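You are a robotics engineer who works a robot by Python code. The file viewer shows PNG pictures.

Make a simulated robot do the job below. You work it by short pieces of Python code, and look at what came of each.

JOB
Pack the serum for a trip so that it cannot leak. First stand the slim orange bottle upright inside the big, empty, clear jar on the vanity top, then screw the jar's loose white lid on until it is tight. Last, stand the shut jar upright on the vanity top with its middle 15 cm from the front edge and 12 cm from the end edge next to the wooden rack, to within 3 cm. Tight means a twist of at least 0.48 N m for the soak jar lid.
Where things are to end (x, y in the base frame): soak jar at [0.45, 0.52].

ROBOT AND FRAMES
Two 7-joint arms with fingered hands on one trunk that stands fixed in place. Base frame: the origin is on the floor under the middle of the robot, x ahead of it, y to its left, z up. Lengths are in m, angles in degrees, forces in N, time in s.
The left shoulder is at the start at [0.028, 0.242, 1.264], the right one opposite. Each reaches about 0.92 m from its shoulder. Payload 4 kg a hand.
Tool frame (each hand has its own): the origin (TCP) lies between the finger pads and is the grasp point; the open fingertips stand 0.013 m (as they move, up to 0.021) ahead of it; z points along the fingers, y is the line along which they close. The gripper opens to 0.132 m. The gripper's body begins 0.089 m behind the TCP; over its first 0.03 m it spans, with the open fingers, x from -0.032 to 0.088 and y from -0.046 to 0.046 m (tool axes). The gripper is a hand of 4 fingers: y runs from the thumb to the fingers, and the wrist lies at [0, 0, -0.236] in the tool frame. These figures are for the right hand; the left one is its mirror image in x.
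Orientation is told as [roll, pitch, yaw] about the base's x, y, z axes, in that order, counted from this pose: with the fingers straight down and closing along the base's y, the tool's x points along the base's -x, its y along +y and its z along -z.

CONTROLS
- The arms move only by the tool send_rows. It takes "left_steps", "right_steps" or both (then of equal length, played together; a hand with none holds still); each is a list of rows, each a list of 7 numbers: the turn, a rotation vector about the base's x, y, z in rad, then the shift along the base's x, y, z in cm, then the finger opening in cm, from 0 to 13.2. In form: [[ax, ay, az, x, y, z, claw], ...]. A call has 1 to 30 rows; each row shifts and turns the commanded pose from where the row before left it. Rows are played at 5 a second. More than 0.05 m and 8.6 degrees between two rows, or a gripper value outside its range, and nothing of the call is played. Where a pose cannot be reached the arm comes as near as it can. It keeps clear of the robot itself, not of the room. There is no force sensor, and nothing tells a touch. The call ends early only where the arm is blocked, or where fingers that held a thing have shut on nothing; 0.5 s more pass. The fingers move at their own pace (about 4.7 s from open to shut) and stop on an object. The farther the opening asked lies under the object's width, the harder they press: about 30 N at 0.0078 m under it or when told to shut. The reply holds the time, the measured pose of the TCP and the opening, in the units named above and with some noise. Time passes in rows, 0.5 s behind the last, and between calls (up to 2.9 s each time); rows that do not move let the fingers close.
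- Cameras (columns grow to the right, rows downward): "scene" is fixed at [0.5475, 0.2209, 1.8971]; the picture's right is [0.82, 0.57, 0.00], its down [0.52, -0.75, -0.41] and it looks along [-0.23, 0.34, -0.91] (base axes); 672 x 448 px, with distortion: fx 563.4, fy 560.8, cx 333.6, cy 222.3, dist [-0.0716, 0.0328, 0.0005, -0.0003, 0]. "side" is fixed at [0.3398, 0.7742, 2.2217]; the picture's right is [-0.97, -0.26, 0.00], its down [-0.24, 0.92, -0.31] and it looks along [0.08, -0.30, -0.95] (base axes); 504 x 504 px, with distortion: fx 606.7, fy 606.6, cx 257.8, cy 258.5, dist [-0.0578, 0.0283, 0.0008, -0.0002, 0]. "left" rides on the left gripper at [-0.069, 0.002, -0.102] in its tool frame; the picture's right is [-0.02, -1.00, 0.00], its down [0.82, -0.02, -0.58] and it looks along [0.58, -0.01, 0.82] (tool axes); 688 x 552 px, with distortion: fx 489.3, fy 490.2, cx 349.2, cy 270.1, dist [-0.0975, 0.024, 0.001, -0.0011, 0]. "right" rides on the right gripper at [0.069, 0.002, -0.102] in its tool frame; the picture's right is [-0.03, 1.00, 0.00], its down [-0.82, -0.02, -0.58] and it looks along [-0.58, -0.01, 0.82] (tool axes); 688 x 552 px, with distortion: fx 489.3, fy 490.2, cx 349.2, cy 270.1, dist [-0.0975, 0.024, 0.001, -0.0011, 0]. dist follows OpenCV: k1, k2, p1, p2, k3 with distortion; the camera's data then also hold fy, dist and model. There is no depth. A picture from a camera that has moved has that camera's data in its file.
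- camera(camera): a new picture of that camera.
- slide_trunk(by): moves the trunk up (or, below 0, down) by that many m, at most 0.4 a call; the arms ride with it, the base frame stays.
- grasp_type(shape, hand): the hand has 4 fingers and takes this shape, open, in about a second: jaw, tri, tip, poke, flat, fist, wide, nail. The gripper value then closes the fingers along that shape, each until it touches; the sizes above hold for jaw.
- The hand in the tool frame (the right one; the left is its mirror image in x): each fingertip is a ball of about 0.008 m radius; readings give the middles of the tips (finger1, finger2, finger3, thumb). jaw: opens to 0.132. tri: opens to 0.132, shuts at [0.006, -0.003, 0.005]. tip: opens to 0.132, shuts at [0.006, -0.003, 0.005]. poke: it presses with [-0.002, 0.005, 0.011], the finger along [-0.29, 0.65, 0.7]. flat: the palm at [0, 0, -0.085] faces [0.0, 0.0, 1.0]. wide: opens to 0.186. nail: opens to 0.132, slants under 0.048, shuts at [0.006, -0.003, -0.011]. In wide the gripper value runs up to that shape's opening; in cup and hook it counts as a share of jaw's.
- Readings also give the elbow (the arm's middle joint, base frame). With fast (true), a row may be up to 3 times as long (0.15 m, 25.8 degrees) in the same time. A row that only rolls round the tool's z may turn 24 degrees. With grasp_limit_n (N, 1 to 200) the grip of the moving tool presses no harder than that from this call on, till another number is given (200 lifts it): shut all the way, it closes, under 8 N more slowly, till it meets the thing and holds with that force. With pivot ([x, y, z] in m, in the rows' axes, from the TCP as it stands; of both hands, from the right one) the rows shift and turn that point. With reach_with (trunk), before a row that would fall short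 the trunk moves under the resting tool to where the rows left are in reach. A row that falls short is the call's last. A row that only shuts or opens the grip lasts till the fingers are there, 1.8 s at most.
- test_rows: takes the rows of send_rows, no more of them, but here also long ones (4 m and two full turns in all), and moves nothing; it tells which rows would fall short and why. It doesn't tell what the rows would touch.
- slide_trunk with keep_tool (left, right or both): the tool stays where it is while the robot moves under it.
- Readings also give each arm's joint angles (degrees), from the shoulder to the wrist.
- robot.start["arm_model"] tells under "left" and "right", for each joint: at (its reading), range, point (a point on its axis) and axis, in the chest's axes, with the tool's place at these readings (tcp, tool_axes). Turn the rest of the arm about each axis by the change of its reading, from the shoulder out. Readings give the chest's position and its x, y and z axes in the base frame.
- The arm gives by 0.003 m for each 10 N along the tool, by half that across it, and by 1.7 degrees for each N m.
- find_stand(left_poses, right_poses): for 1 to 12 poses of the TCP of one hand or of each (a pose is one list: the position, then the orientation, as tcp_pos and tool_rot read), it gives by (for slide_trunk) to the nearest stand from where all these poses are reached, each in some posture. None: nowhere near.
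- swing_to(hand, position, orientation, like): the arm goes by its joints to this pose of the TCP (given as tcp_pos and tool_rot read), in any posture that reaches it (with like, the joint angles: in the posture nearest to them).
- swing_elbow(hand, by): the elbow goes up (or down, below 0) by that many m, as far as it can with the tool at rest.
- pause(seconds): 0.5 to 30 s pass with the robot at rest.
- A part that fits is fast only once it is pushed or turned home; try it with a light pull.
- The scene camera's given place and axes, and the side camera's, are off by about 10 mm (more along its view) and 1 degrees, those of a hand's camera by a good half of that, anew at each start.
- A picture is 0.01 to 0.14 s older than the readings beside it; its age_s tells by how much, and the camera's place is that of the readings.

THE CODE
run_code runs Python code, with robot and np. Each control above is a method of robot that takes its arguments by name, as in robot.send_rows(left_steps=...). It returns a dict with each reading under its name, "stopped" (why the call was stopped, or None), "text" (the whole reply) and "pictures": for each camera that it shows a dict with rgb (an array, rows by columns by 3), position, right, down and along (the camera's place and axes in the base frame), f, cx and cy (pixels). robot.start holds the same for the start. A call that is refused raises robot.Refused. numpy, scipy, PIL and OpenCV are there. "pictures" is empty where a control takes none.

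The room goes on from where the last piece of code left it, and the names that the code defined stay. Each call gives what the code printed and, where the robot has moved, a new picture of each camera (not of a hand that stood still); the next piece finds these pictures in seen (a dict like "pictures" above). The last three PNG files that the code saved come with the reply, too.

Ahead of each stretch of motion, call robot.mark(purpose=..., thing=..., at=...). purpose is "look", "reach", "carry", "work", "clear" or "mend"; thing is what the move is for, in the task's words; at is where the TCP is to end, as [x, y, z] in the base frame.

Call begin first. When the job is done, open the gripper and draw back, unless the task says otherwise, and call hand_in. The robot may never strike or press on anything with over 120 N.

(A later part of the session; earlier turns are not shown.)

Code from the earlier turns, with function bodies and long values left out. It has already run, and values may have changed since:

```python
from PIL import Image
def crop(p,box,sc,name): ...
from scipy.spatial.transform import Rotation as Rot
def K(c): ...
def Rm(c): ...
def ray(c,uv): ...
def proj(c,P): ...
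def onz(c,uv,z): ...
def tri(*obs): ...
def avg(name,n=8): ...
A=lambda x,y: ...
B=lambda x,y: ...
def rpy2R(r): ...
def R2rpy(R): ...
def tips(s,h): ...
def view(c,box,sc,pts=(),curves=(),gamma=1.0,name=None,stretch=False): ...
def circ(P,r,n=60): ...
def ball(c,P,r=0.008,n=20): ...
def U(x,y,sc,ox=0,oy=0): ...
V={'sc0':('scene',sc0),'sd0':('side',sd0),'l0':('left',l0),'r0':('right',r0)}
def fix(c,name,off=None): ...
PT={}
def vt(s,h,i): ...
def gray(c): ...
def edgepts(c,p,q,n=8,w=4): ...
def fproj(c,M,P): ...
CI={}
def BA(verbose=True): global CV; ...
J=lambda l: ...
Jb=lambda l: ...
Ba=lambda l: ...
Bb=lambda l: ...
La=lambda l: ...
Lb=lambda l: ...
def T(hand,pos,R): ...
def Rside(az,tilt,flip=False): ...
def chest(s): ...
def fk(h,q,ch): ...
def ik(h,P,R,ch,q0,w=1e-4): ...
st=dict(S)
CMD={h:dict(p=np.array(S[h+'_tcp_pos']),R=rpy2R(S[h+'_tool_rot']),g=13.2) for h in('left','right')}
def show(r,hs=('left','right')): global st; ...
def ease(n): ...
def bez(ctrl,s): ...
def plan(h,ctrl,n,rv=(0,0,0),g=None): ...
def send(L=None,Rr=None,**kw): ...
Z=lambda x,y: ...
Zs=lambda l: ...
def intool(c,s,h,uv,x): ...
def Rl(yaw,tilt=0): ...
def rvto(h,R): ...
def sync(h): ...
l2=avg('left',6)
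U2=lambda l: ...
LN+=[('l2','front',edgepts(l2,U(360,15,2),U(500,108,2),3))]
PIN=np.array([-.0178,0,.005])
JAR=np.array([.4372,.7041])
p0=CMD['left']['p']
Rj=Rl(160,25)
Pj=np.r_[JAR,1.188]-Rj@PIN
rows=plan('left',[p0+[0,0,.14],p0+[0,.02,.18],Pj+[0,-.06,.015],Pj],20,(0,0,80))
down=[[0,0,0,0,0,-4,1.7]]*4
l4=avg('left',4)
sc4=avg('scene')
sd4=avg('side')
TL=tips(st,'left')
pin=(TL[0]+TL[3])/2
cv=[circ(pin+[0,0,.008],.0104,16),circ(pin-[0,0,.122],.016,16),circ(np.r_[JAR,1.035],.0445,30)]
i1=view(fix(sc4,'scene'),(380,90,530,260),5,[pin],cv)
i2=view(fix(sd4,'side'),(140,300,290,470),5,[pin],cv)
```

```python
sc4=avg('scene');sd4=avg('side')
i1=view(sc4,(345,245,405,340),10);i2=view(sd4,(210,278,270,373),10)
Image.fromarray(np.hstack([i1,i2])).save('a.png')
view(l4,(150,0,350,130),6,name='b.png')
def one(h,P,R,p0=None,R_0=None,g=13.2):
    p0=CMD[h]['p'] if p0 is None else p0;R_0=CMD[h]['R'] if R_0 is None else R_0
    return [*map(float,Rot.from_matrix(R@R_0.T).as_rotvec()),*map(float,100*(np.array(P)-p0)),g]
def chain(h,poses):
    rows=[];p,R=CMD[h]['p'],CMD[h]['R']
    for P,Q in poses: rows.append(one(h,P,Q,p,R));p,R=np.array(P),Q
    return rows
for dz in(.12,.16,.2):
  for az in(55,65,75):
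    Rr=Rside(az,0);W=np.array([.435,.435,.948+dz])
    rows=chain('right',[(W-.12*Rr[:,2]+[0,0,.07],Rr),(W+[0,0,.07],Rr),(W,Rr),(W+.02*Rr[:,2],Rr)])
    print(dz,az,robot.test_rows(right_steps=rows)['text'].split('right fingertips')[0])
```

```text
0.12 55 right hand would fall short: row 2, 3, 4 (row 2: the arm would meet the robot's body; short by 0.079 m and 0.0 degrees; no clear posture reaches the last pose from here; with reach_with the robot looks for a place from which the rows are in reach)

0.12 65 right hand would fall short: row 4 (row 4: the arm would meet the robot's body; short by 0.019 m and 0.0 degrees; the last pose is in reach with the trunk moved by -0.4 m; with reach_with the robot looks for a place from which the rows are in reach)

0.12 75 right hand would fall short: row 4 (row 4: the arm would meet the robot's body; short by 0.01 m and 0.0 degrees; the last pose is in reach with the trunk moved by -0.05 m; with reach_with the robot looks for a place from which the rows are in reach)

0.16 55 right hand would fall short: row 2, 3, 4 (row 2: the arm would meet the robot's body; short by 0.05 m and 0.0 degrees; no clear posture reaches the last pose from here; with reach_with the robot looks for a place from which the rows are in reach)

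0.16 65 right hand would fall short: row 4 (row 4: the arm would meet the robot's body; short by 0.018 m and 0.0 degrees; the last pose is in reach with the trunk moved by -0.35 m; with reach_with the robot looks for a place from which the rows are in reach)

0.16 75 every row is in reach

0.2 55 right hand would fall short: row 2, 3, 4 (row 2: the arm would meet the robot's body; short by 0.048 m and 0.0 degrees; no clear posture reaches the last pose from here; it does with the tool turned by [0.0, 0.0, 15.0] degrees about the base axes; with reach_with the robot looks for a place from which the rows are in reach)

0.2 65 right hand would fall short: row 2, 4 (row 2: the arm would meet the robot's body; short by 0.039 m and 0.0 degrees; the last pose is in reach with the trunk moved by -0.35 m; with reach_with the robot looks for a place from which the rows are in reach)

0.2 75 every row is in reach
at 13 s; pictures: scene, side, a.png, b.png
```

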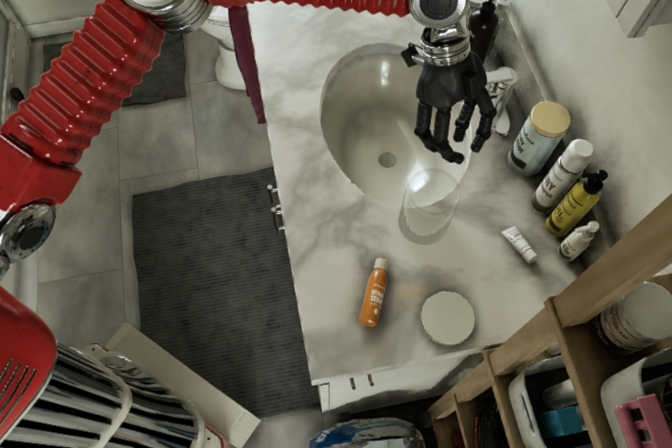

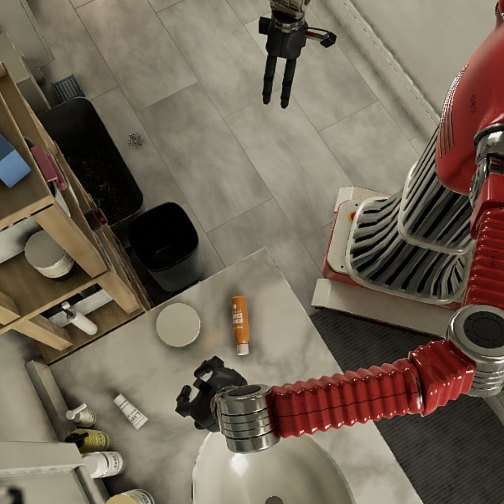

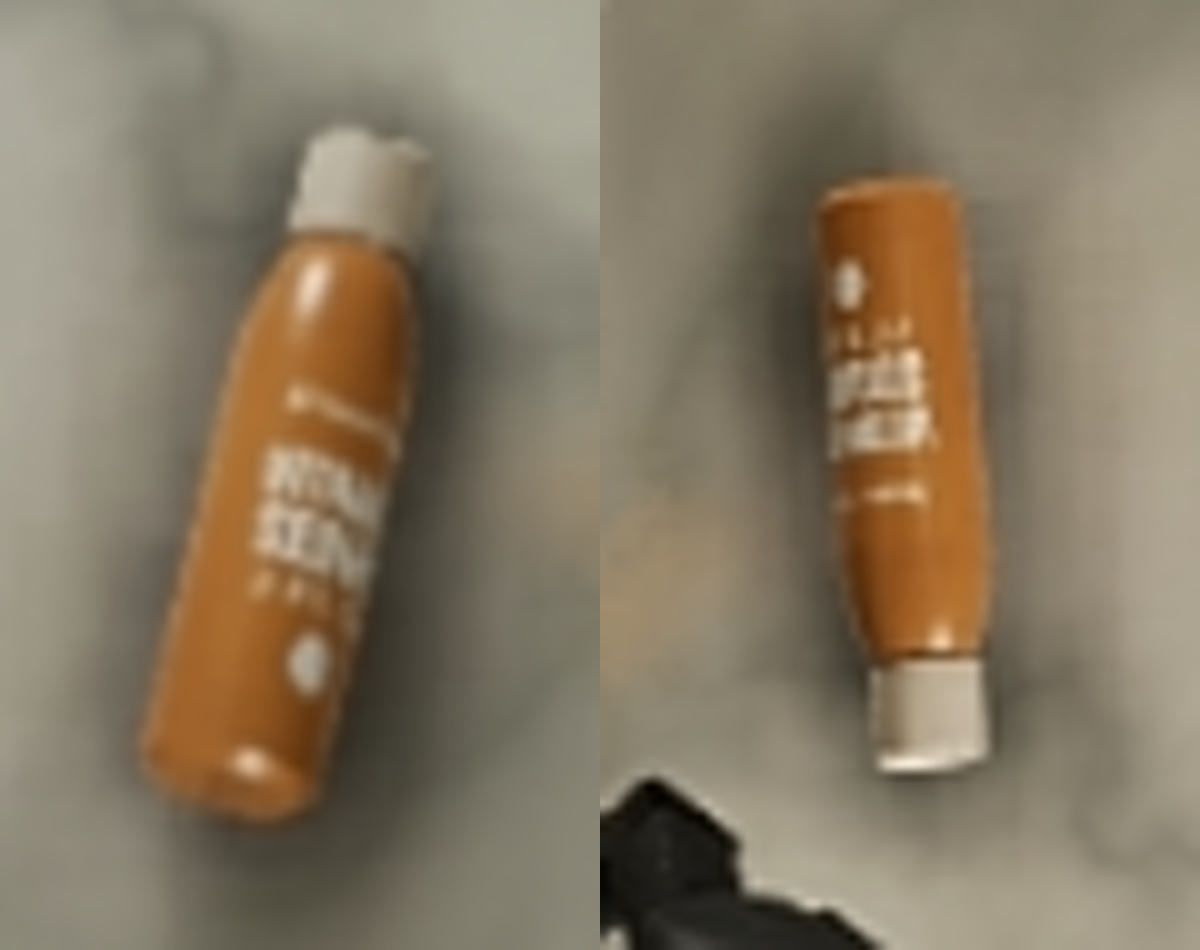

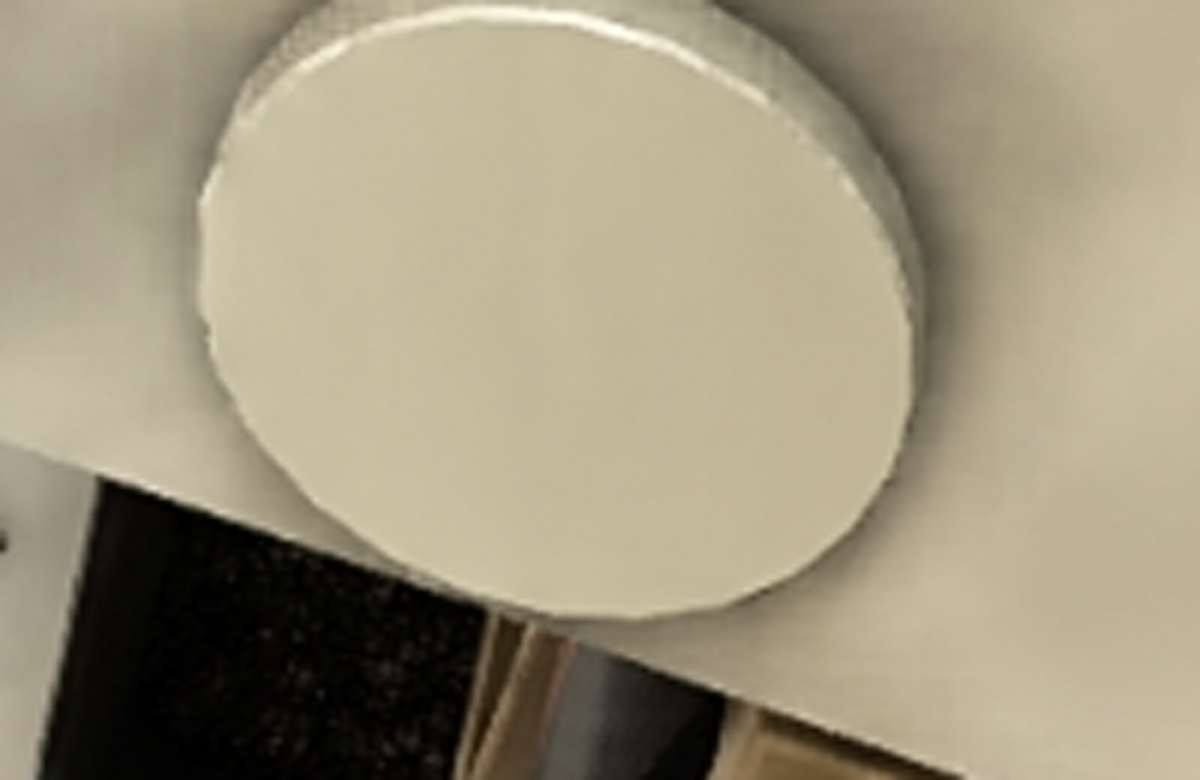

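```python
V['l4']=('left',l4)
CI['lid']['obs'].append(('l4',np.array([U(x,y,6,150,0) for x,y in[(510,7),(340,42),(238,120),(200,215),(208,340),(320,515),(620,617),(800,572),(890,480),(917,340),(852,180),(690,50)]]),1.))
BA(False)
sc,sd=CV['sc0'],CV['sd0']
for n,a,b in[('bot',(230,785),(285,193)),('neck',(352,252),(329,665)),('top',(370,148),(333,760))]:
    a=U(*a,10,345,245);b=U(*b,10,210,278);print(n,tri((sc,a),(sd,b))[0],onz(sc,a,.9163),onz(sd,b,.9163))
def roll(R,a): return R@Rot.from_euler('z',a,degrees=True).as_matrix()
dz=.16
Rr=Rside(75,0);W=np.array([.438,.425,.947+dz])
Ri=roll(Rside(55,0),-65);print(Ri[:,0])
poses=[(W-.06*Rr[:,2]+[0,0,.06],Rr),(W+.015*Rr[:,2]+[0,0,.06],Rr),(np.array([.52,.39,1.005+dz]),Ri),(W+.015*Rr[:,2]+[0,0,.03],Rr),(W+.015*Rr[:,2],Rr),(W-.1*Rr[:,2],Rr)]
print(robot.test_rows(right_steps=chain('right',poses))['text'])
print(np.linalg.norm(rvto('right',Rr)))
```

```text
scene [-0.0009 -0.0042  0.0036  0.0068  0.0089  0.0038] [0.0023 0.0025 0.0035 0.0024 0.0022 0.0035]
side [ 0.0109 -0.0024 -0.0023 -0.0083 -0.0026  0.0013] [0.0023 0.0023 0.0045 0.0016 0.0018 0.0026]
left [ 0.0008  0.      0.0142 -0.0045 -0.0024 -0.0092] [0.0005 0.0007 0.001  0.0014 0.002  0.0022]
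right [-0.0019  0.0008  0.0115 -0.0054 -0.0064 -0.0005] [0.0043 0.0043 0.0053 0.0035 0.0037 0.0034]
{'top': 0.9007, 'fa': 0.7833, 'fd': 0.5404, 'ea': -0.7893, 'ed': 0.068} [0.0016 0.0029 0.0009 0.0115 0.008 ] cost 45.88195479998589
jtop [0.4375 0.7031 1.0345 0.0446] [0.0011 0.0012 0.0026 0.0006]
jbot [0.4373 0.7032 0.9009 0.0471] [0.0011 0.0012 0.0019 0.0009]
cap [0.4496 0.4254 1.0284 0.0119] [0.0005 0.0006 0.001  0.0001]
capb [0.4497 0.4254 1.0093 0.0121] [0.0005 0.0006 0.0012 0.0002]
bbot [0.4497 0.4253 0.9009 0.0158] [0.0006 0.0007 0.0018 0.0003]
lid [0.5702 0.5612 0.9146 0.0487] [0.0009 0.0008 0.0018 0.0003]
capt [0.4497 0.4257 1.0303 0.0104] [0.0005 0.0006 0.001  0.0001]
bot [0.4583 0.47   0.9216] [0.4578 0.4713 0.9163] [0.4589 0.4688 0.9163]
neck [0.4219 0.5682 0.9175] [0.4222 0.5687 0.9163] [0.4216 0.5678 0.9163]
top [0.4148 0.5876 0.9182] [0.414  0.5881 0.9163] [0.4154 0.5875 0.9163]
[-0.7424  0.5198  0.4226]
right hand would fall short: row 3 (row 3: the arm would meet the robot's body; short by 0.02 m and 14.0 degrees; another posture of the arm reaches the last pose; with reach_with the robot looks for a place from which the rows are in reach)
right fingertips at the last pose, as now bent (base frame): [[0.484, 0.314, 1.125], [0.484, 0.314, 1.089], [0.341, 0.353, 1.09], [0.341, 0.353, 1.126]]
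129.02112798553873
at 13 s; pictures: scene, side
```

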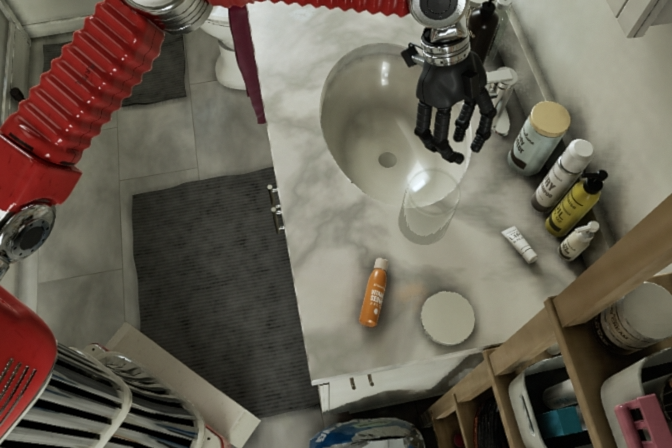

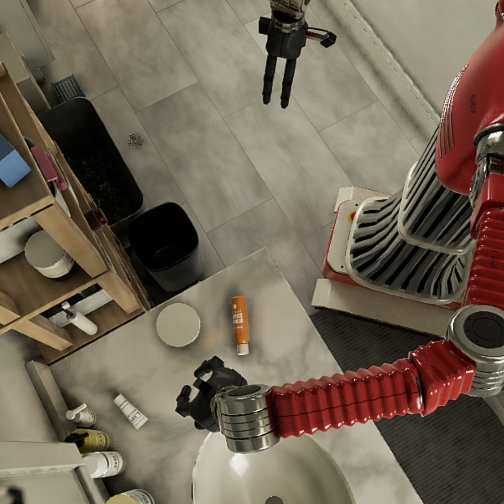

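```python
for dz in(.16,.2):
 for az,P in[(55,(.53,.37)),(60,(.51,.385)),(65,(.50,.40)),(65,(.52,.41)),(70,(.50,.42))]:
  Rr=Rside(75,0);W=np.array([.438,.425,.947+dz])
  Ri=roll(Rside(az,0),-65)
  poses=[(W-.06*Rr[:,2]+[0,0,.06],Rr),(W+.015*Rr[:,2]+[0,0,.06],Rr),(np.array([*P,1.005+dz]),Ri),(W+.015*Rr[:,2]+[0,0,.03],Rr),(W+.015*Rr[:,2],Rr),(W-.1*Rr[:,2],Rr)]
  print(dz,az,P,robot.test_rows(right_steps=chain('right',poses))['text'].split('right fingertips')[0])
```

```text
0.16 55 (0.53, 0.37) every row is in reach

0.16 60 (0.51, 0.385) every row is in reach

0.16 65 (0.5, 0.4) every row is in reach

0.16 65 (0.52, 0.41) every row is in reach

0.16 70 (0.5, 0.42) every row is in reach

0.2 55 (0.53, 0.37) right hand would fall short: row 3, 4 (row 3: the arm would meet the robot's body; short by 0.042 m and 25.0 degrees; another posture of the arm reaches the last pose; with reach_with the robot looks for a place from which the rows are in reach)

0.2 60 (0.51, 0.385) every row is in reach

0.2 65 (0.5, 0.4) every row is in reach

0.2 65 (0.52, 0.41) every row is in reach

0.2 70 (0.5, 0.42) every row is in reach
at 13 s; pictures: scene, side
```

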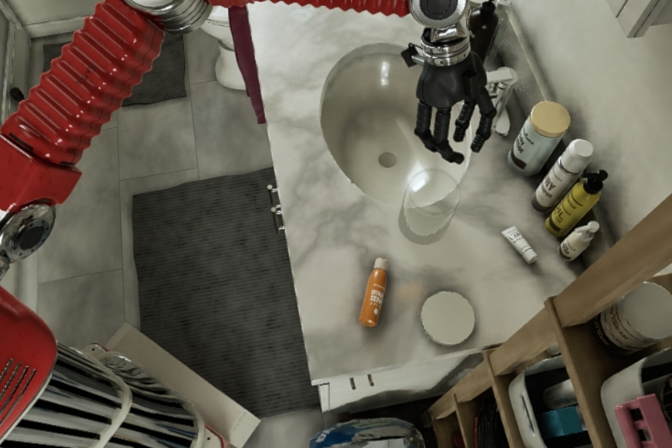

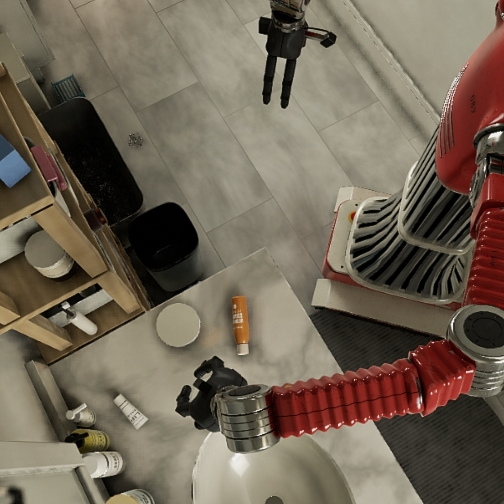

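```python
JAR=np.array([.4375,.7032]);WW=np.array([.431,.409]);Rr=Rside(75,0)
robot.mark(purpose='mend',thing='clear jar',at=[.4375,.7032,1.015])
show(robot.grasp_type(shape='jaw',hand='left'))
sync('left');sync('right')
L=plan('left',[np.r_[JAR,1.225]],19,rvto('left',Rl(125,0)),13.2)
Pr=np.r_[WW,.967+.16]-.05*Rr[:,2]
Rw=plan('right',[Pr],19,rvto('right',Rr),13.2)
print(robot.test_rows(left_steps=L,right_steps=Rw)['text'])
print(max(np.degrees(np.linalg.norm(w[:3])) for w in Rw))
```

```text
t 14.1 stopped None chest [0.0093, 0.0008, 1.2622]
left [0.4472, 0.6995, 1.198] [0.1, 25.3, 159.8] 0.1237 jaw [-3.3, 114.2, -7.0, 64.5, -44.2, 72.6, 40.9] [0.0716, 0.568, 1.4002] 
  tips [[-0.0181, 0.0726, 0.0067], [0.0179, 0.0732, 0.0061], [0.0173, -0.0734, 0.006], [-0.0172, -0.0715, 0.0064]]
right [0.4686, 0.0501, 1.178] [0.0, 0.2, 0.1] 0.132 jaw [92.1, 3.2, -64.6, 83.0, 87.1, -115.3, -10.7] [0.3836, -0.233, 1.2768] 
  tips [[0.0174, 0.0743, 0.0053], [-0.0178, 0.0744, 0.0052], [-0.0183, -0.0736, 0.0045], [0.0179, -0.0747, 0.0049]]
every row is in reach
left fingertips at the last pose, as now bent (base frame): [[0.369, 0.676, 1.221], [0.39, 0.646, 1.222], [0.509, 0.73, 1.222], [0.489, 0.76, 1.222]]
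right fingertips at the last pose, as now bent (base frame): [[0.49, 0.347, 1.146], [0.49, 0.347, 1.11], [0.347, 0.385, 1.111], [0.347, 0.385, 1.147]]
7.415007355490731
at 14 s; pictures: scene, left, side
```

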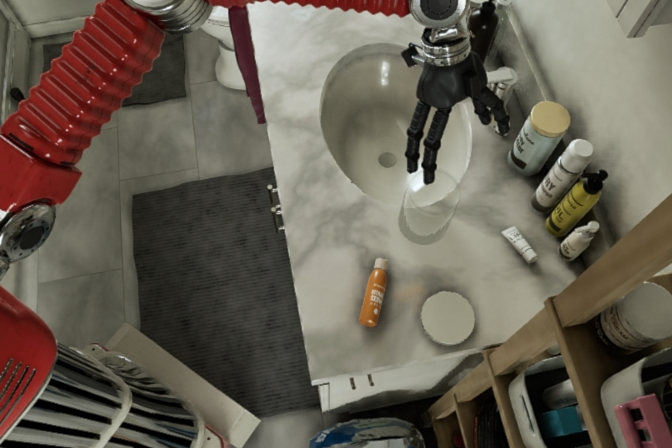

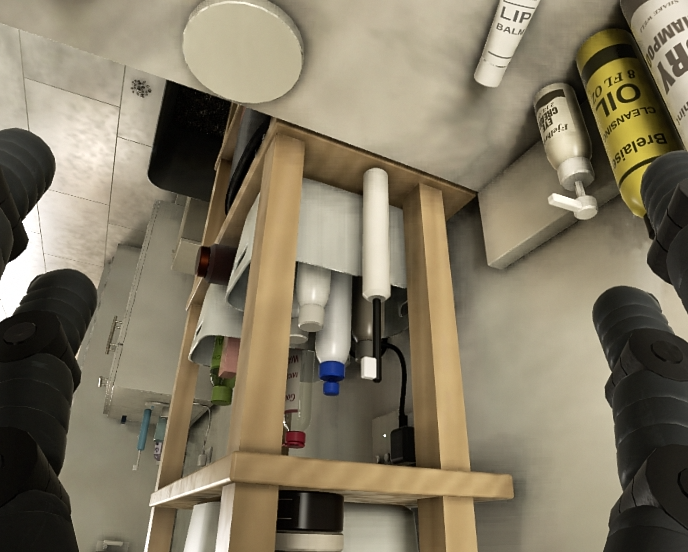

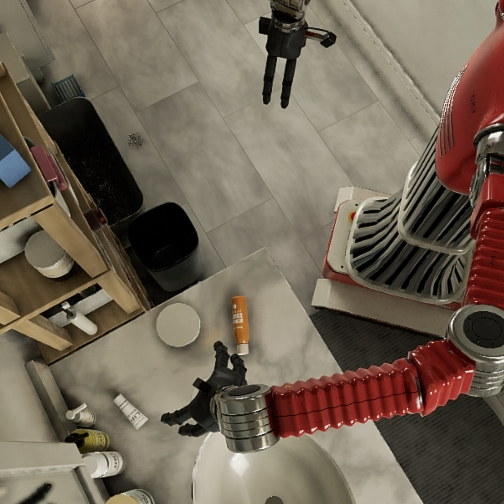

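```python
r=send(L,Rw)
s5=dict(st);l5=avg('left',6);r5=avg('right',6)
cv=[circ(CI[k]['p'][:3],CI[k]['p'][3],30) for k in('jtop','jbot','lid')]
view(fix(l5,'left'),(0,0,688,552),2,[],cv,1,'a.png')
TR=tips(st,'right');c=fix(r5,'right')
view(c,(0,0,688,552),2,[np.array([.4587,.468,.9163]),np.array([.4143,.589,.9163])],cv+[ball(c,p) for p in TR],.8,'b.png')
```

```text
left cmd [0.4375 0.7032 1.225 ] [  0.   0. 125.]
right cmd [0.4181 0.3607 1.127 ] [105.  90.   0.]
t 19.1 stopped None chest [0.0079, 0.0008, 1.2624]
left [0.4387, 0.7032, 1.2264] [-0.2, 0.0, 125.2] 0.131 jaw [-28.9, 127.5, 5.1, 47.4, -46.5, 91.2, 5.4] [0.1655, 0.5225, 1.4321] 
  tips [[-0.0181, 0.0755, 0.0046], [0.0179, 0.0735, 0.0057], [0.018, -0.074, 0.0061], [-0.018, -0.0734, 0.0058]]
right [0.4177, 0.3615, 1.1289] [13.1, 89.8, -91.7] 0.132 jaw [38.7, -11.4, -59.3, 92.4, 37.6, -28.8, 83.0] [0.2432, -0.1471, 1.0006] 
  tips [[0.0174, 0.0743, 0.0053], [-0.0178, 0.0744, 0.0052], [-0.0183, -0.0736, 0.0045], [0.0179, -0.0747, 0.0049]]
["left joints allow a turn about the tool's z of: [180.0, -180.0]", "right joints allow a turn about the tool's z of: [0.0, -300.0]"]
at 19 s; pictures: scene, right, left, side, a.png, b.png
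```

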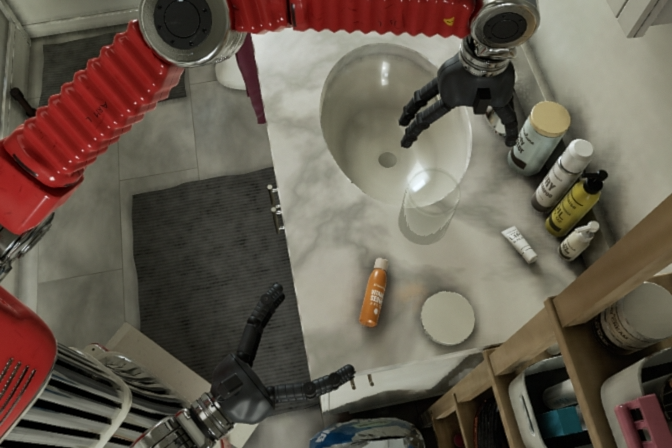

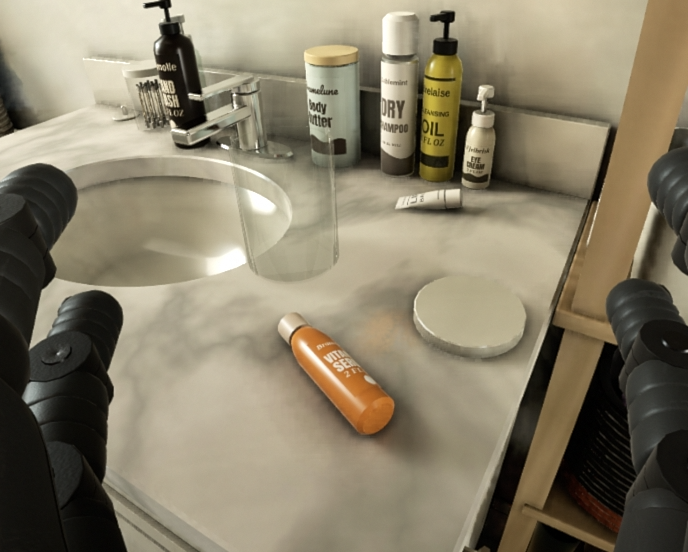

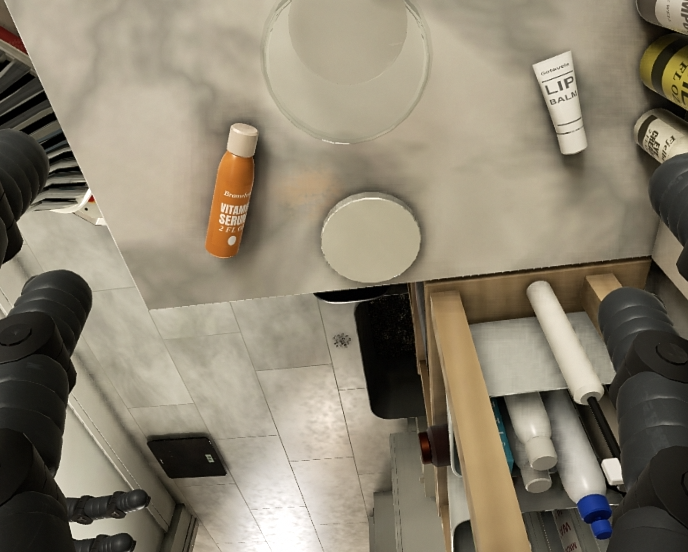

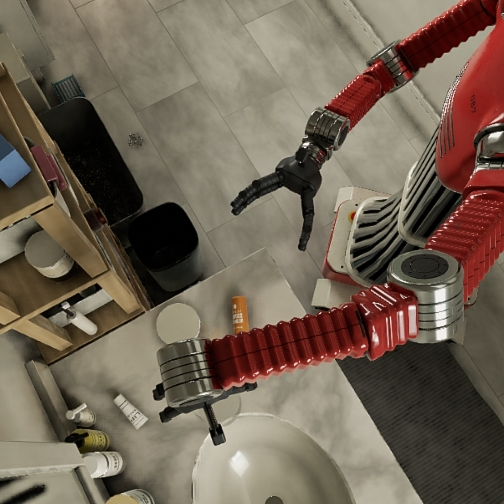

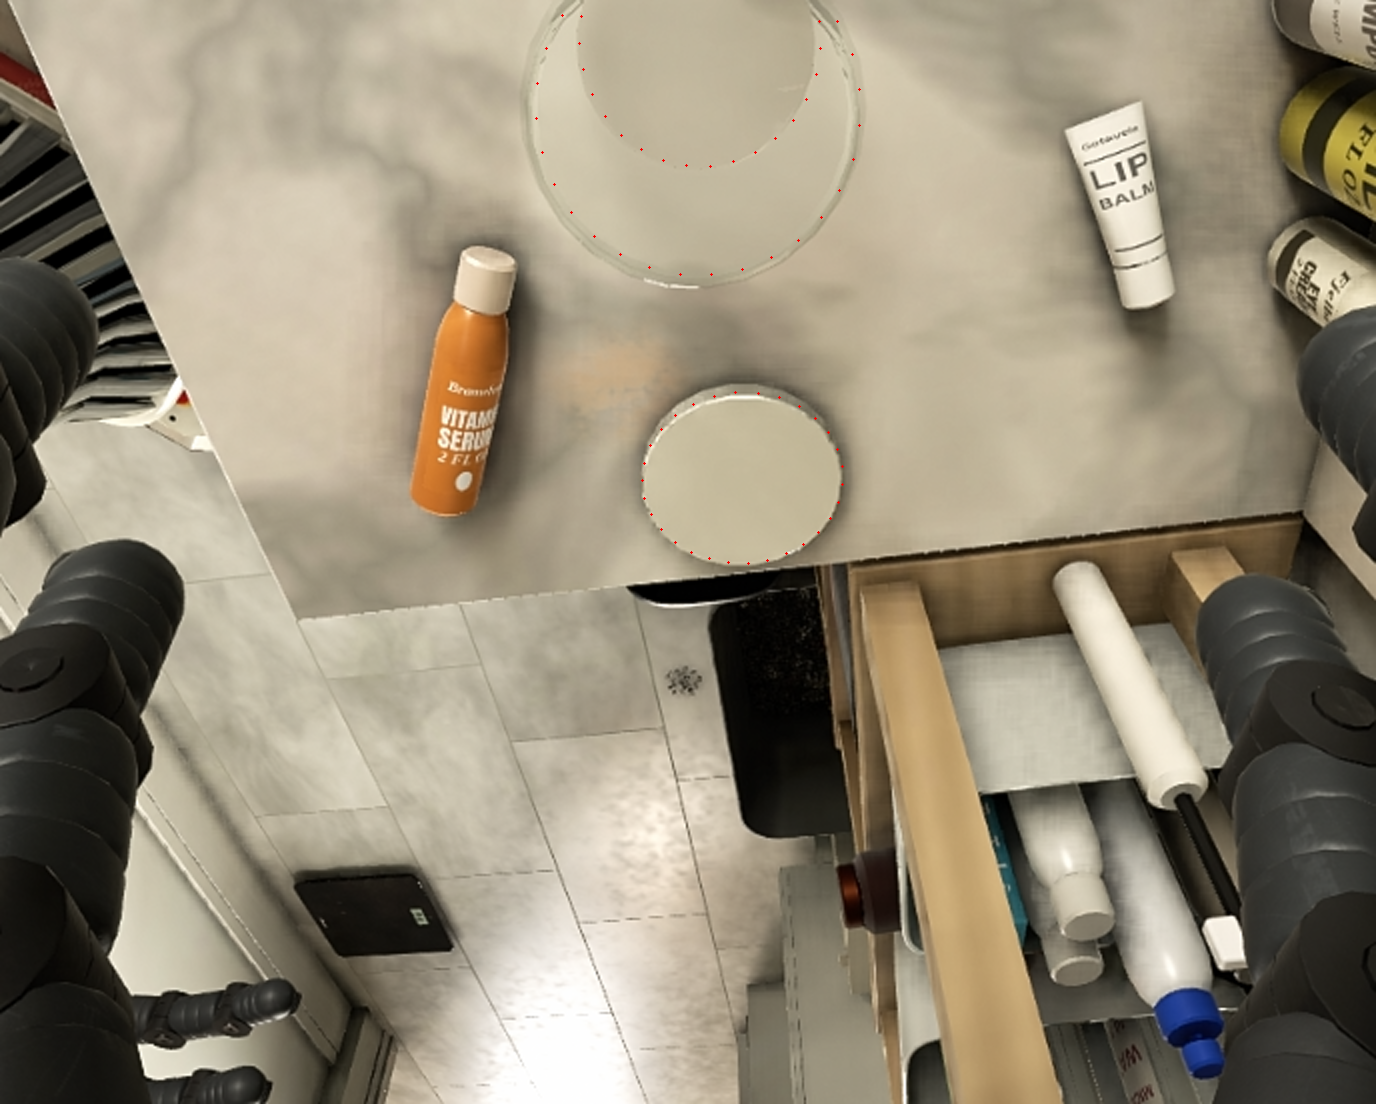

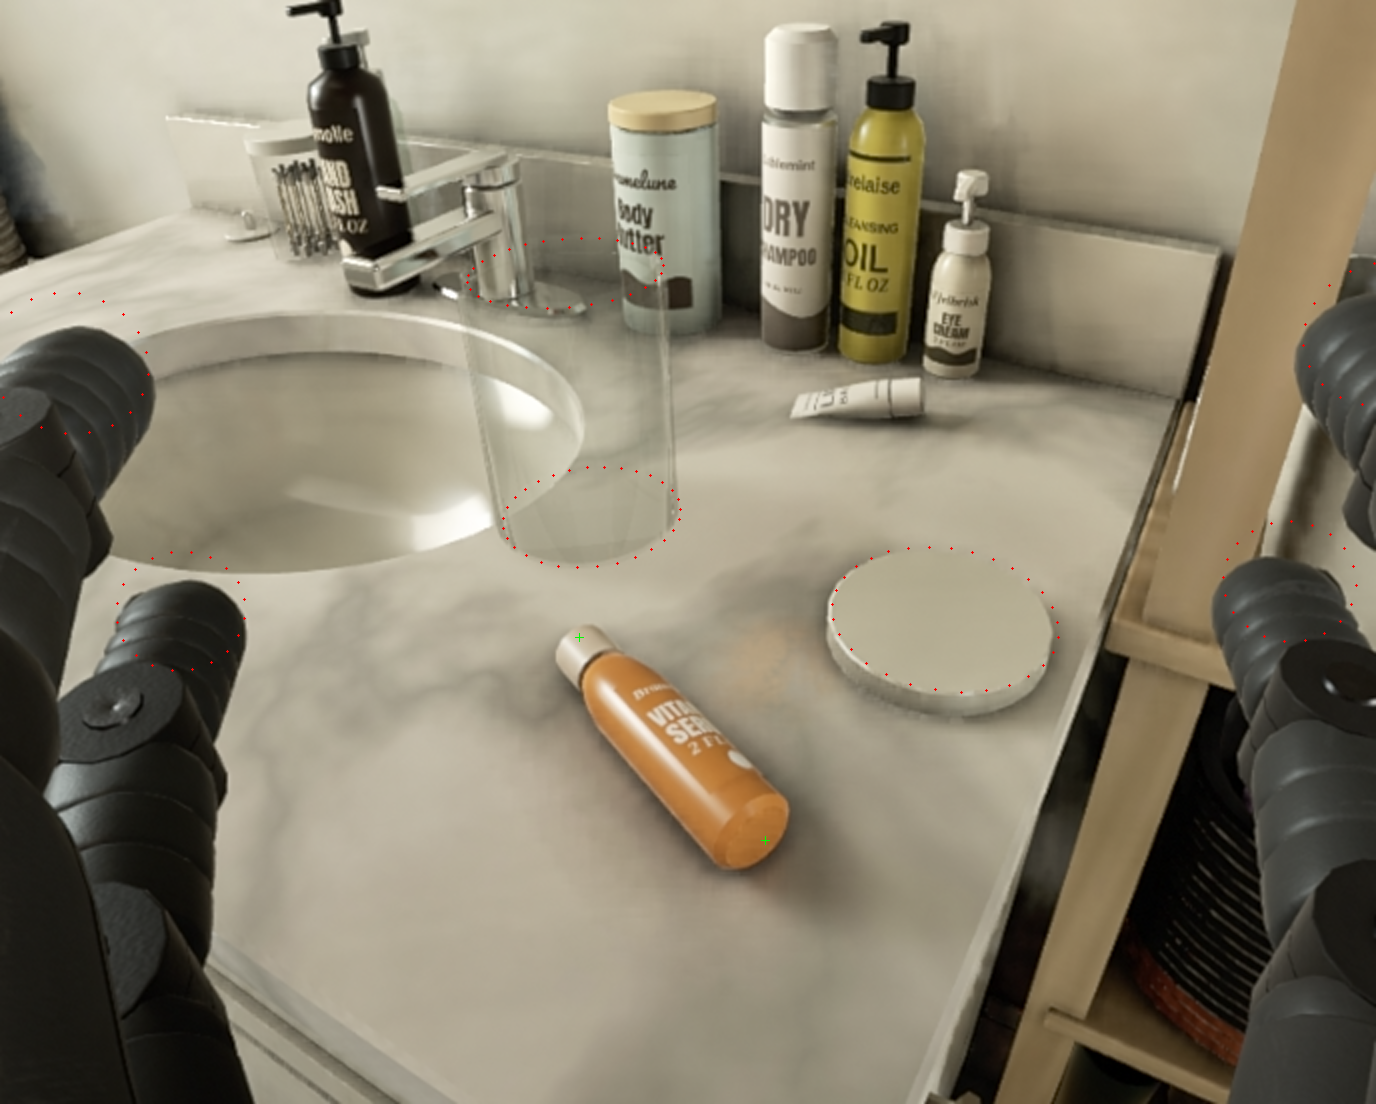

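```python
view(r5,(215,105,355,295),7,stretch=True,name='a.png')
view(l5,(250,0,440,155),7,stretch=True,name='b.png')
view(r5,(400,265,540,370),8,stretch=True,name='c.png')
```

```text
at 19 s; pictures: a.png, b.png, c.png
```

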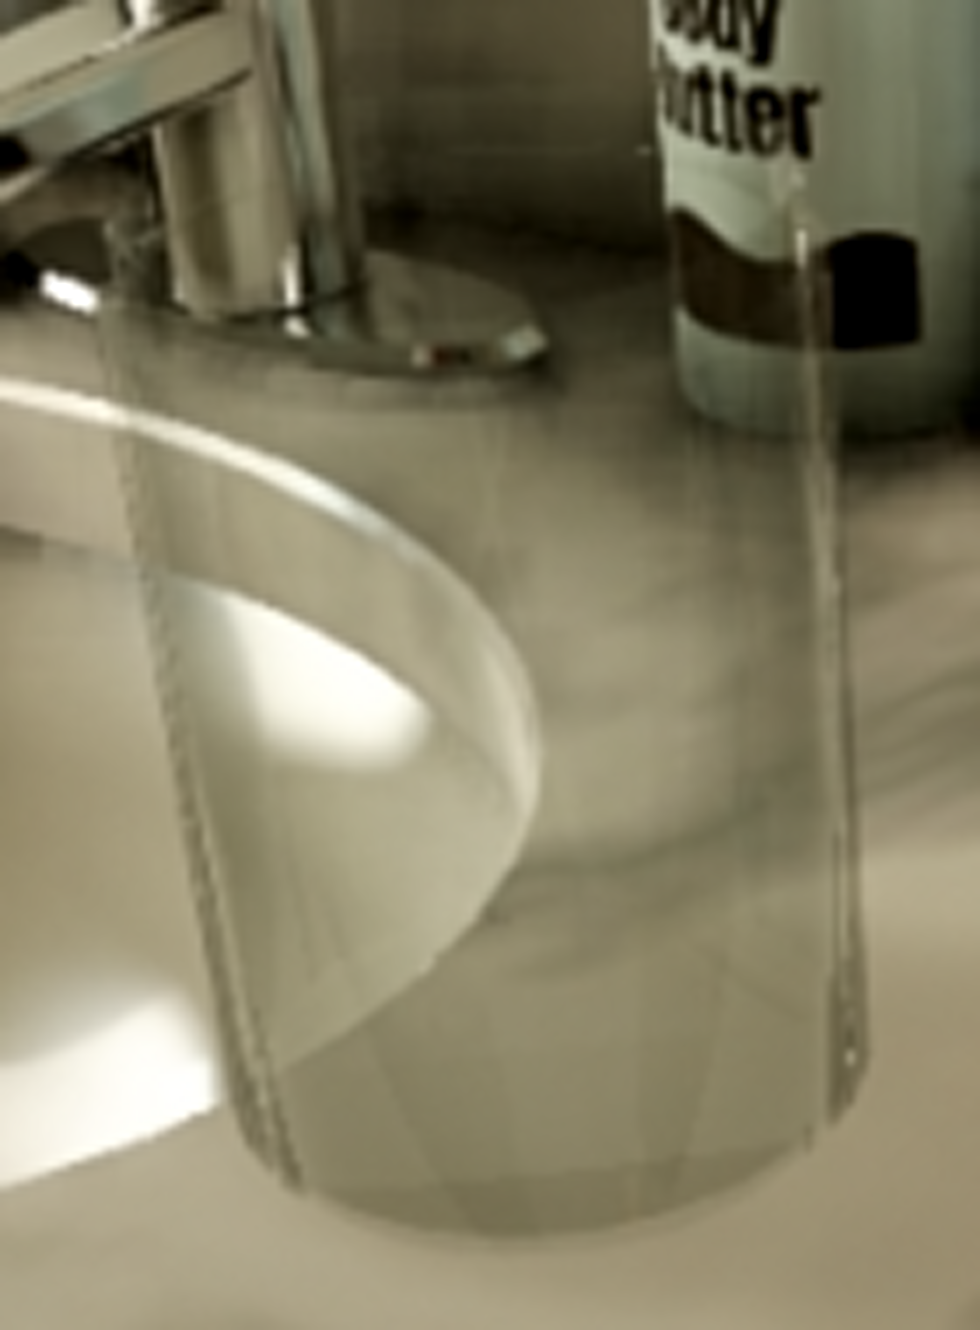

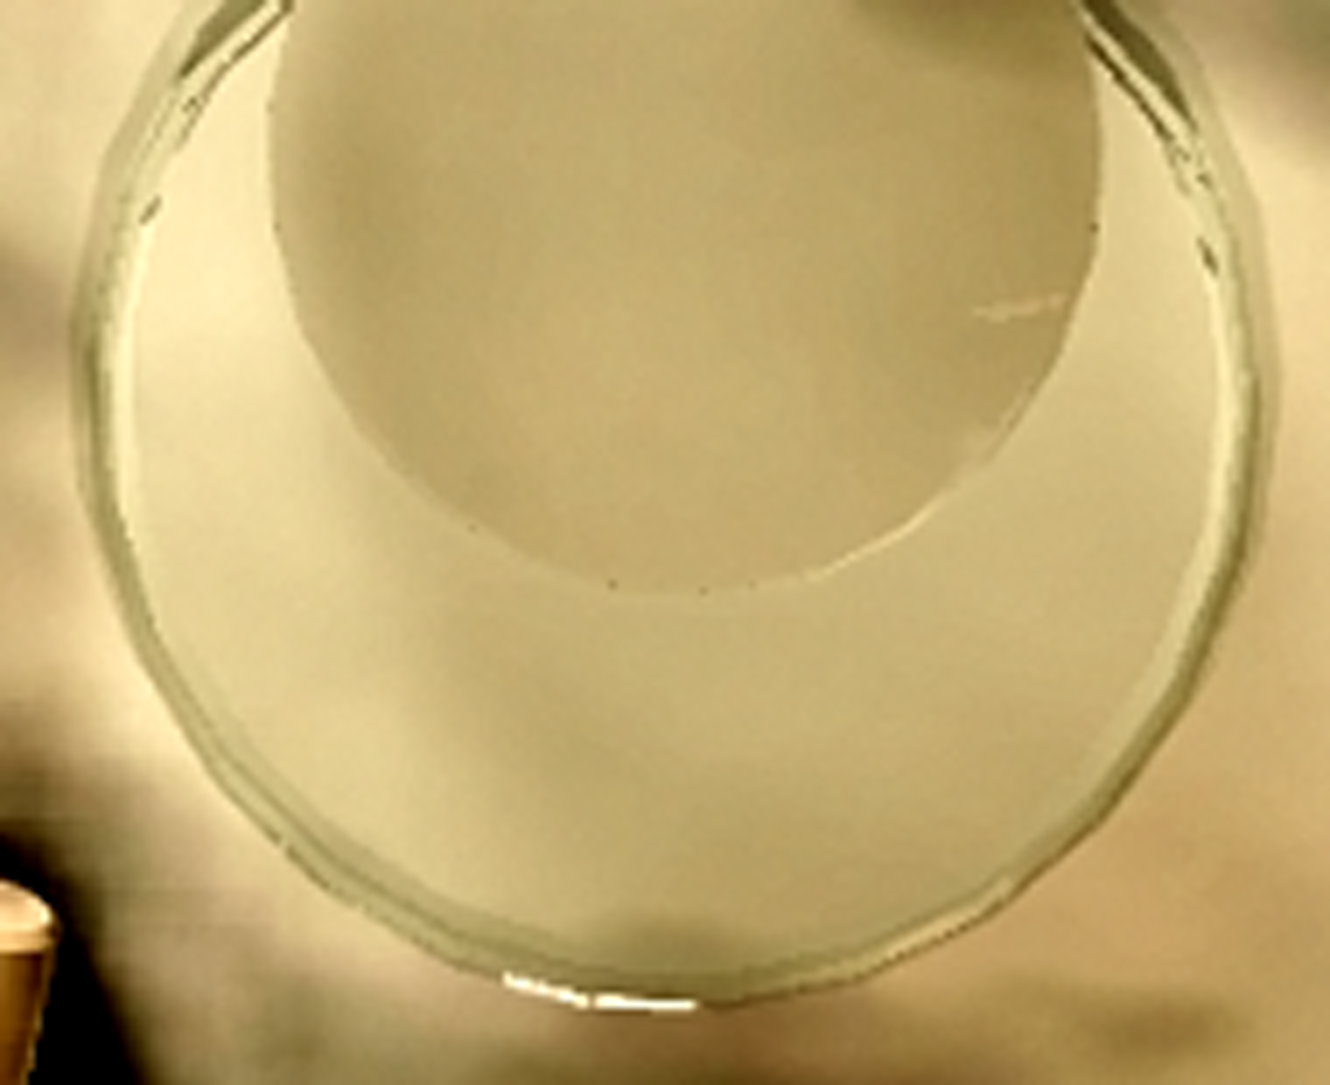

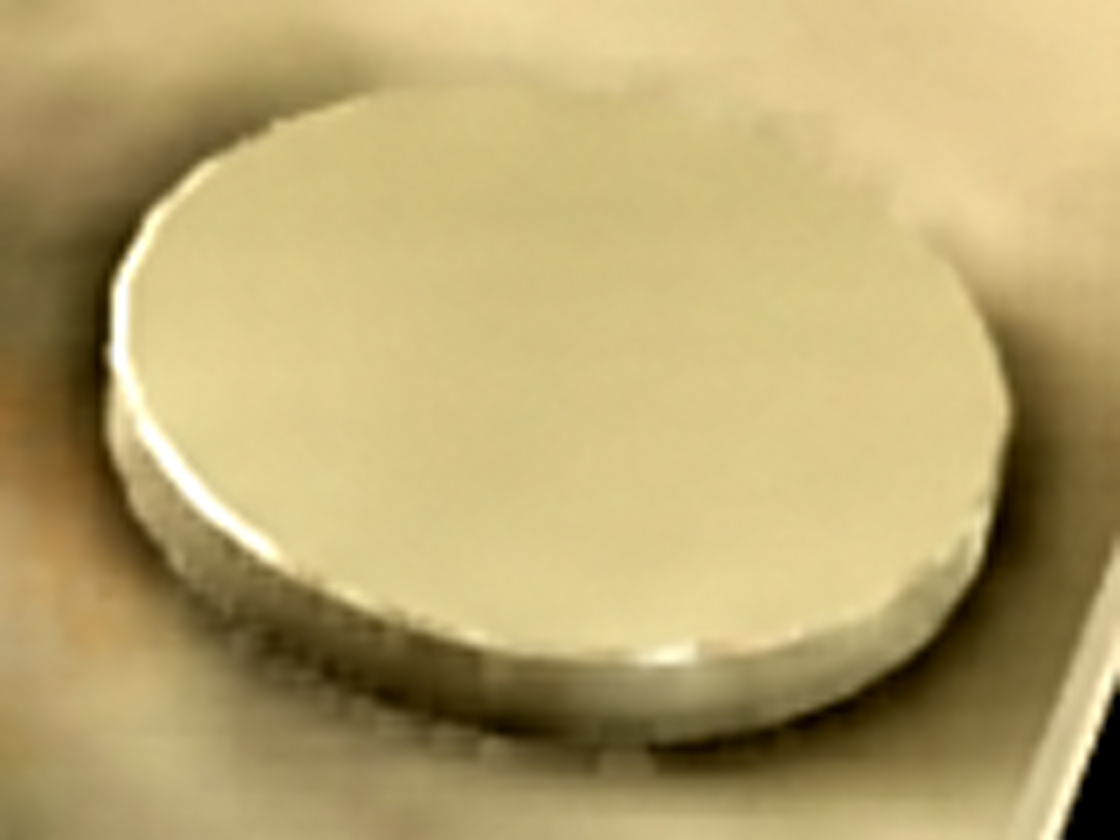

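```python
V['l5']=('left',l5);V['r5']=('right',r5)
UU=lambda l,*a:np.array([U(x,y,*a) for x,y in l])
CI['jtop']['obs']=[('sc0',UU([(545,125),(420,152),(310,225),(245,330),(255,480),(330,595),(460,682),(600,705),(720,680),(900,450),(865,305),(770,200),(660,140)],13,390,160),.6),('l5',UU([(665,990),(440,940),(290,835),(165,660),(105,400),(1238,400),(1208,605),(1088,815),(875,958),(215,60),(1130,60)],7,250,0),1.)]
CI['jfloor']=dict(p=[.4375,.7032,.903,.046],obs=[('l5',UU([(270,150),(305,345),(470,528),(680,595),(915,525),(1060,345),(1100,150)],7,250,0),.7),('sd0',UU([(590,268),(430,312),(310,430),(252,610),(750,298)],16,182,366),.6)],axis='jtop')
CI['jbot']['obs'].append(('r5',UU([(228,1090),(295,1190),(420,1232),(540,1238),(700,1205),(820,1140),(868,1055)],7,215,105),.8))
CI['lid']['obs']+=[('r5',UU([(380,90),(215,158),(112,295),(135,430),(270,565),(480,652),(670,662),(880,612),(1010,420),(945,260),(520,82)],8,400,265),.7),('l5',U2([(742,393),(643,480),(741,565),(842,480),(670,420),(815,420),(670,540),(815,537)]),.8)]
CI['lidb']=dict(p=[.57,.561,.9,.0487],obs=[('r5',UU([(108,430),(180,575),(330,680),(480,728),(660,745),(850,698),(970,585)],8,400,265),1.)],axis='lid',z='top')
PT['corner']['obs'].append(('l5',U(298,619,2),.7))
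PT['tube1']['obs']+=[('l5',U(1065,129,2),.7),('r5',U(789,418,2),.8)];PT['tube2']['obs']+=[('l5',U(1142,101,2),.7),('r5',U(799,395,2),1.)]
for k,uv in[('t8',(480,663)),('t3',(553,870)),('t1',(704,914))]:
    print(k,proj(fix(l5,'left'),PT[k]['P'])*2)
for k in PT:
    if k[0]=='t' and k[1]!='u': print(k,proj(fix(l5,'left'),PT[k]['P'])*2+.5)
LN+=[('l5','front',edgepts(l5,U(65,120,2),U(150,305,2),4))]
for i,uv in enumerate([(1362,362),(1268,615),(188,638),(84,396)]): PT['hr5'+str(i)]=dict(obs=[('r5',U(*uv,2),2.)],known=(tips(s5,'right')[i],.0015))
BA(False)
for v,uv in[('r5',(756,833))]: print(onz(CV[v],U(*uv,2),.917))
print(onz(CV['l5'],U(489,258,2),.917))
```

```text
t8 [415.3011 470.9023]
t3 [480.5419 661.7643]
t1 [662.4276 725.197 ]
t0 [679.5963 779.1217]
t1 [662.9276 725.697 ]
t2 [512.3675 740.4338]
t3 [481.0419 662.2643]
t4 [600.4276 448.7298]
t5 [620.8219 528.1602]
t6 [557.8534 868.4931]
t7 [387.3507 804.3207]
t8 [415.8011 471.4023]
scene [ 0.0007 -0.0053  0.0051  0.0058  0.0078  0.003 ] [0.0019 0.0023 0.0025 0.0021 0.0019 0.002 ]
side [ 0.0107 -0.003  -0.0007 -0.0087 -0.0028 -0.0004] [0.0022 0.0021 0.003  0.0014 0.0016 0.0018]
left [ 0.0009  0.0001  0.0143 -0.0039 -0.0015 -0.0105] [0.0005 0.0007 0.0008 0.0012 0.0014 0.0015]
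right [-0.0012 -0.0028  0.0099 -0.0084 -0.0046 -0.0016] [0.0011 0.001  0.0012 0.002  0.002  0.0026]
{'top': 0.9034, 'fa': 0.7857, 'fd': 0.5417, 'ea': -0.7891, 'ed': 0.0674} [0.0013 0.0023 0.0007 0.0111 0.0078] cost 61.06062012131463
jtop [0.4372 0.7014 1.0373 0.0441] [0.0005 0.0006 0.0012 0.0002]
jbot [0.4371 0.7018 0.9069 0.0479] [0.0006 0.0008 0.0013 0.0005]
cap [0.4499 0.4257 1.0295 0.0118] [0.0005 0.0005 0.001  0.0001]
capb [0.45   0.4258 1.0106 0.012 ] [0.0005 0.0006 0.0011 0.0002]
bbot [0.45   0.4256 0.9035 0.0158] [0.0005 0.0006 0.0016 0.0003]
lid [0.5703 0.5616 0.9149 0.0487] [0.0006 0.0005 0.0011 0.0002]
capt [0.45   0.426  1.0313 0.0103] [0.0005 0.0005 0.001  0.0001]
jfloor [0.4369 0.7015 0.9042 0.046 ] [0.0006 0.0007 0.0049 0.0007]
lidb [0.5704 0.5616 0.9036 0.0487] [0.0007 0.0007 0.0013 0.0007]
[0.4589 0.4728 0.917 ]
[0.4151 0.5863 0.917 ]
at 19 s; pictures: none, as the robot has not moved
```

```python
CI['jbot']['z']=None
for k,uv in[('t0',(678,780)),('t1',(662,728)),('t2',(512,742)),('t3',(480,663)),('t6',(554,870)),('t7',(386,806))]: PT[k]['obs'].append(('l5',U(*uv,2),.8))
BA(False)
robot.mark(purpose='mend',thing='clear jar',at=[.437,.7015,1.015])
show(robot.slide_trunk(by=-.16))
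```

```text
scene [ 0.0001 -0.0049  0.0043  0.0062  0.0081  0.0027] [0.0018 0.0022 0.0025 0.0021 0.0018 0.0019]
side [ 0.0103 -0.0027 -0.0013 -0.0085 -0.0024 -0.    ] [0.002  0.002  0.0029 0.0014 0.0015 0.0018]
left [ 0.0008 -0.0001  0.0145 -0.004  -0.0014 -0.0102] [0.0005 0.0006 0.0008 0.0011 0.0013 0.0015]
right [-0.0011 -0.0029  0.0096 -0.0083 -0.0053 -0.0002] [0.0011 0.001  0.0012 0.0018 0.0019 0.0026]
{'top': 0.9022, 'fa': 0.7851, 'fd': 0.5411, 'ea': -0.7891, 'ed': 0.0677} [0.0012 0.0022 0.0007 0.0111 0.0078] cost 58.05499401040215
jtop [0.4371 0.7014 1.0372 0.0441] [0.0005 0.0006 0.0012 0.0002]
jbot [0.437  0.7015 0.908  0.0482] [0.0006 0.0008 0.0012 0.0005]
cap [0.4498 0.4256 1.0289 0.0118] [0.0005 0.0005 0.0009 0.0001]
capb [0.4499 0.4256 1.0101 0.012 ] [0.0005 0.0005 0.0011 0.0002]
bbot [0.4499 0.4255 0.9023 0.0158] [0.0005 0.0006 0.0015 0.0003]
lid [0.5702 0.5618 0.9149 0.0487] [0.0006 0.0005 0.001  0.0002]
capt [0.4498 0.4259 1.0307 0.0103] [0.0005 0.0005 0.0009 0.0001]
jfloor [0.4369 0.7016 0.904  0.046 ] [0.0006 0.0007 0.0048 0.0007]
lidb [0.5704 0.5618 0.9029 0.0484] [0.0007 0.0007 0.0013 0.0007]
t 21.6 stopped None chest [0.0327, 0.0009, 1.1037]
left [0.4376, 0.7039, 1.0674] [0.1, -0.1, 125.2] 0.131 jaw [-15.5, 128.0, -3.8, 54.1, -44.4, 89.0, 5.5] [0.1644, 0.5221, 1.2882] 
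  tips [[-0.0181, 0.0755, 0.0046], [0.0179, 0.0735, 0.0057], [0.018, -0.074, 0.0061], [-0.018, -0.0734, 0.0058]]
right [0.4169, 0.3615, 0.9703] [-116.3, 89.7, 138.9] 0.132 jaw [41.6, -11.4, -60.6, 96.2, 31.9, -30.2, 87.3] [0.2582, -0.1466, 0.8301] 
  tips [[0.0174, 0.0743, 0.0053], [-0.0178, 0.0744, 0.0052], [-0.0183, -0.0736, 0.0045], [0.0179, -0.0747, 0.0049]]
at 22 s; pictures: scene, right, left, side
```

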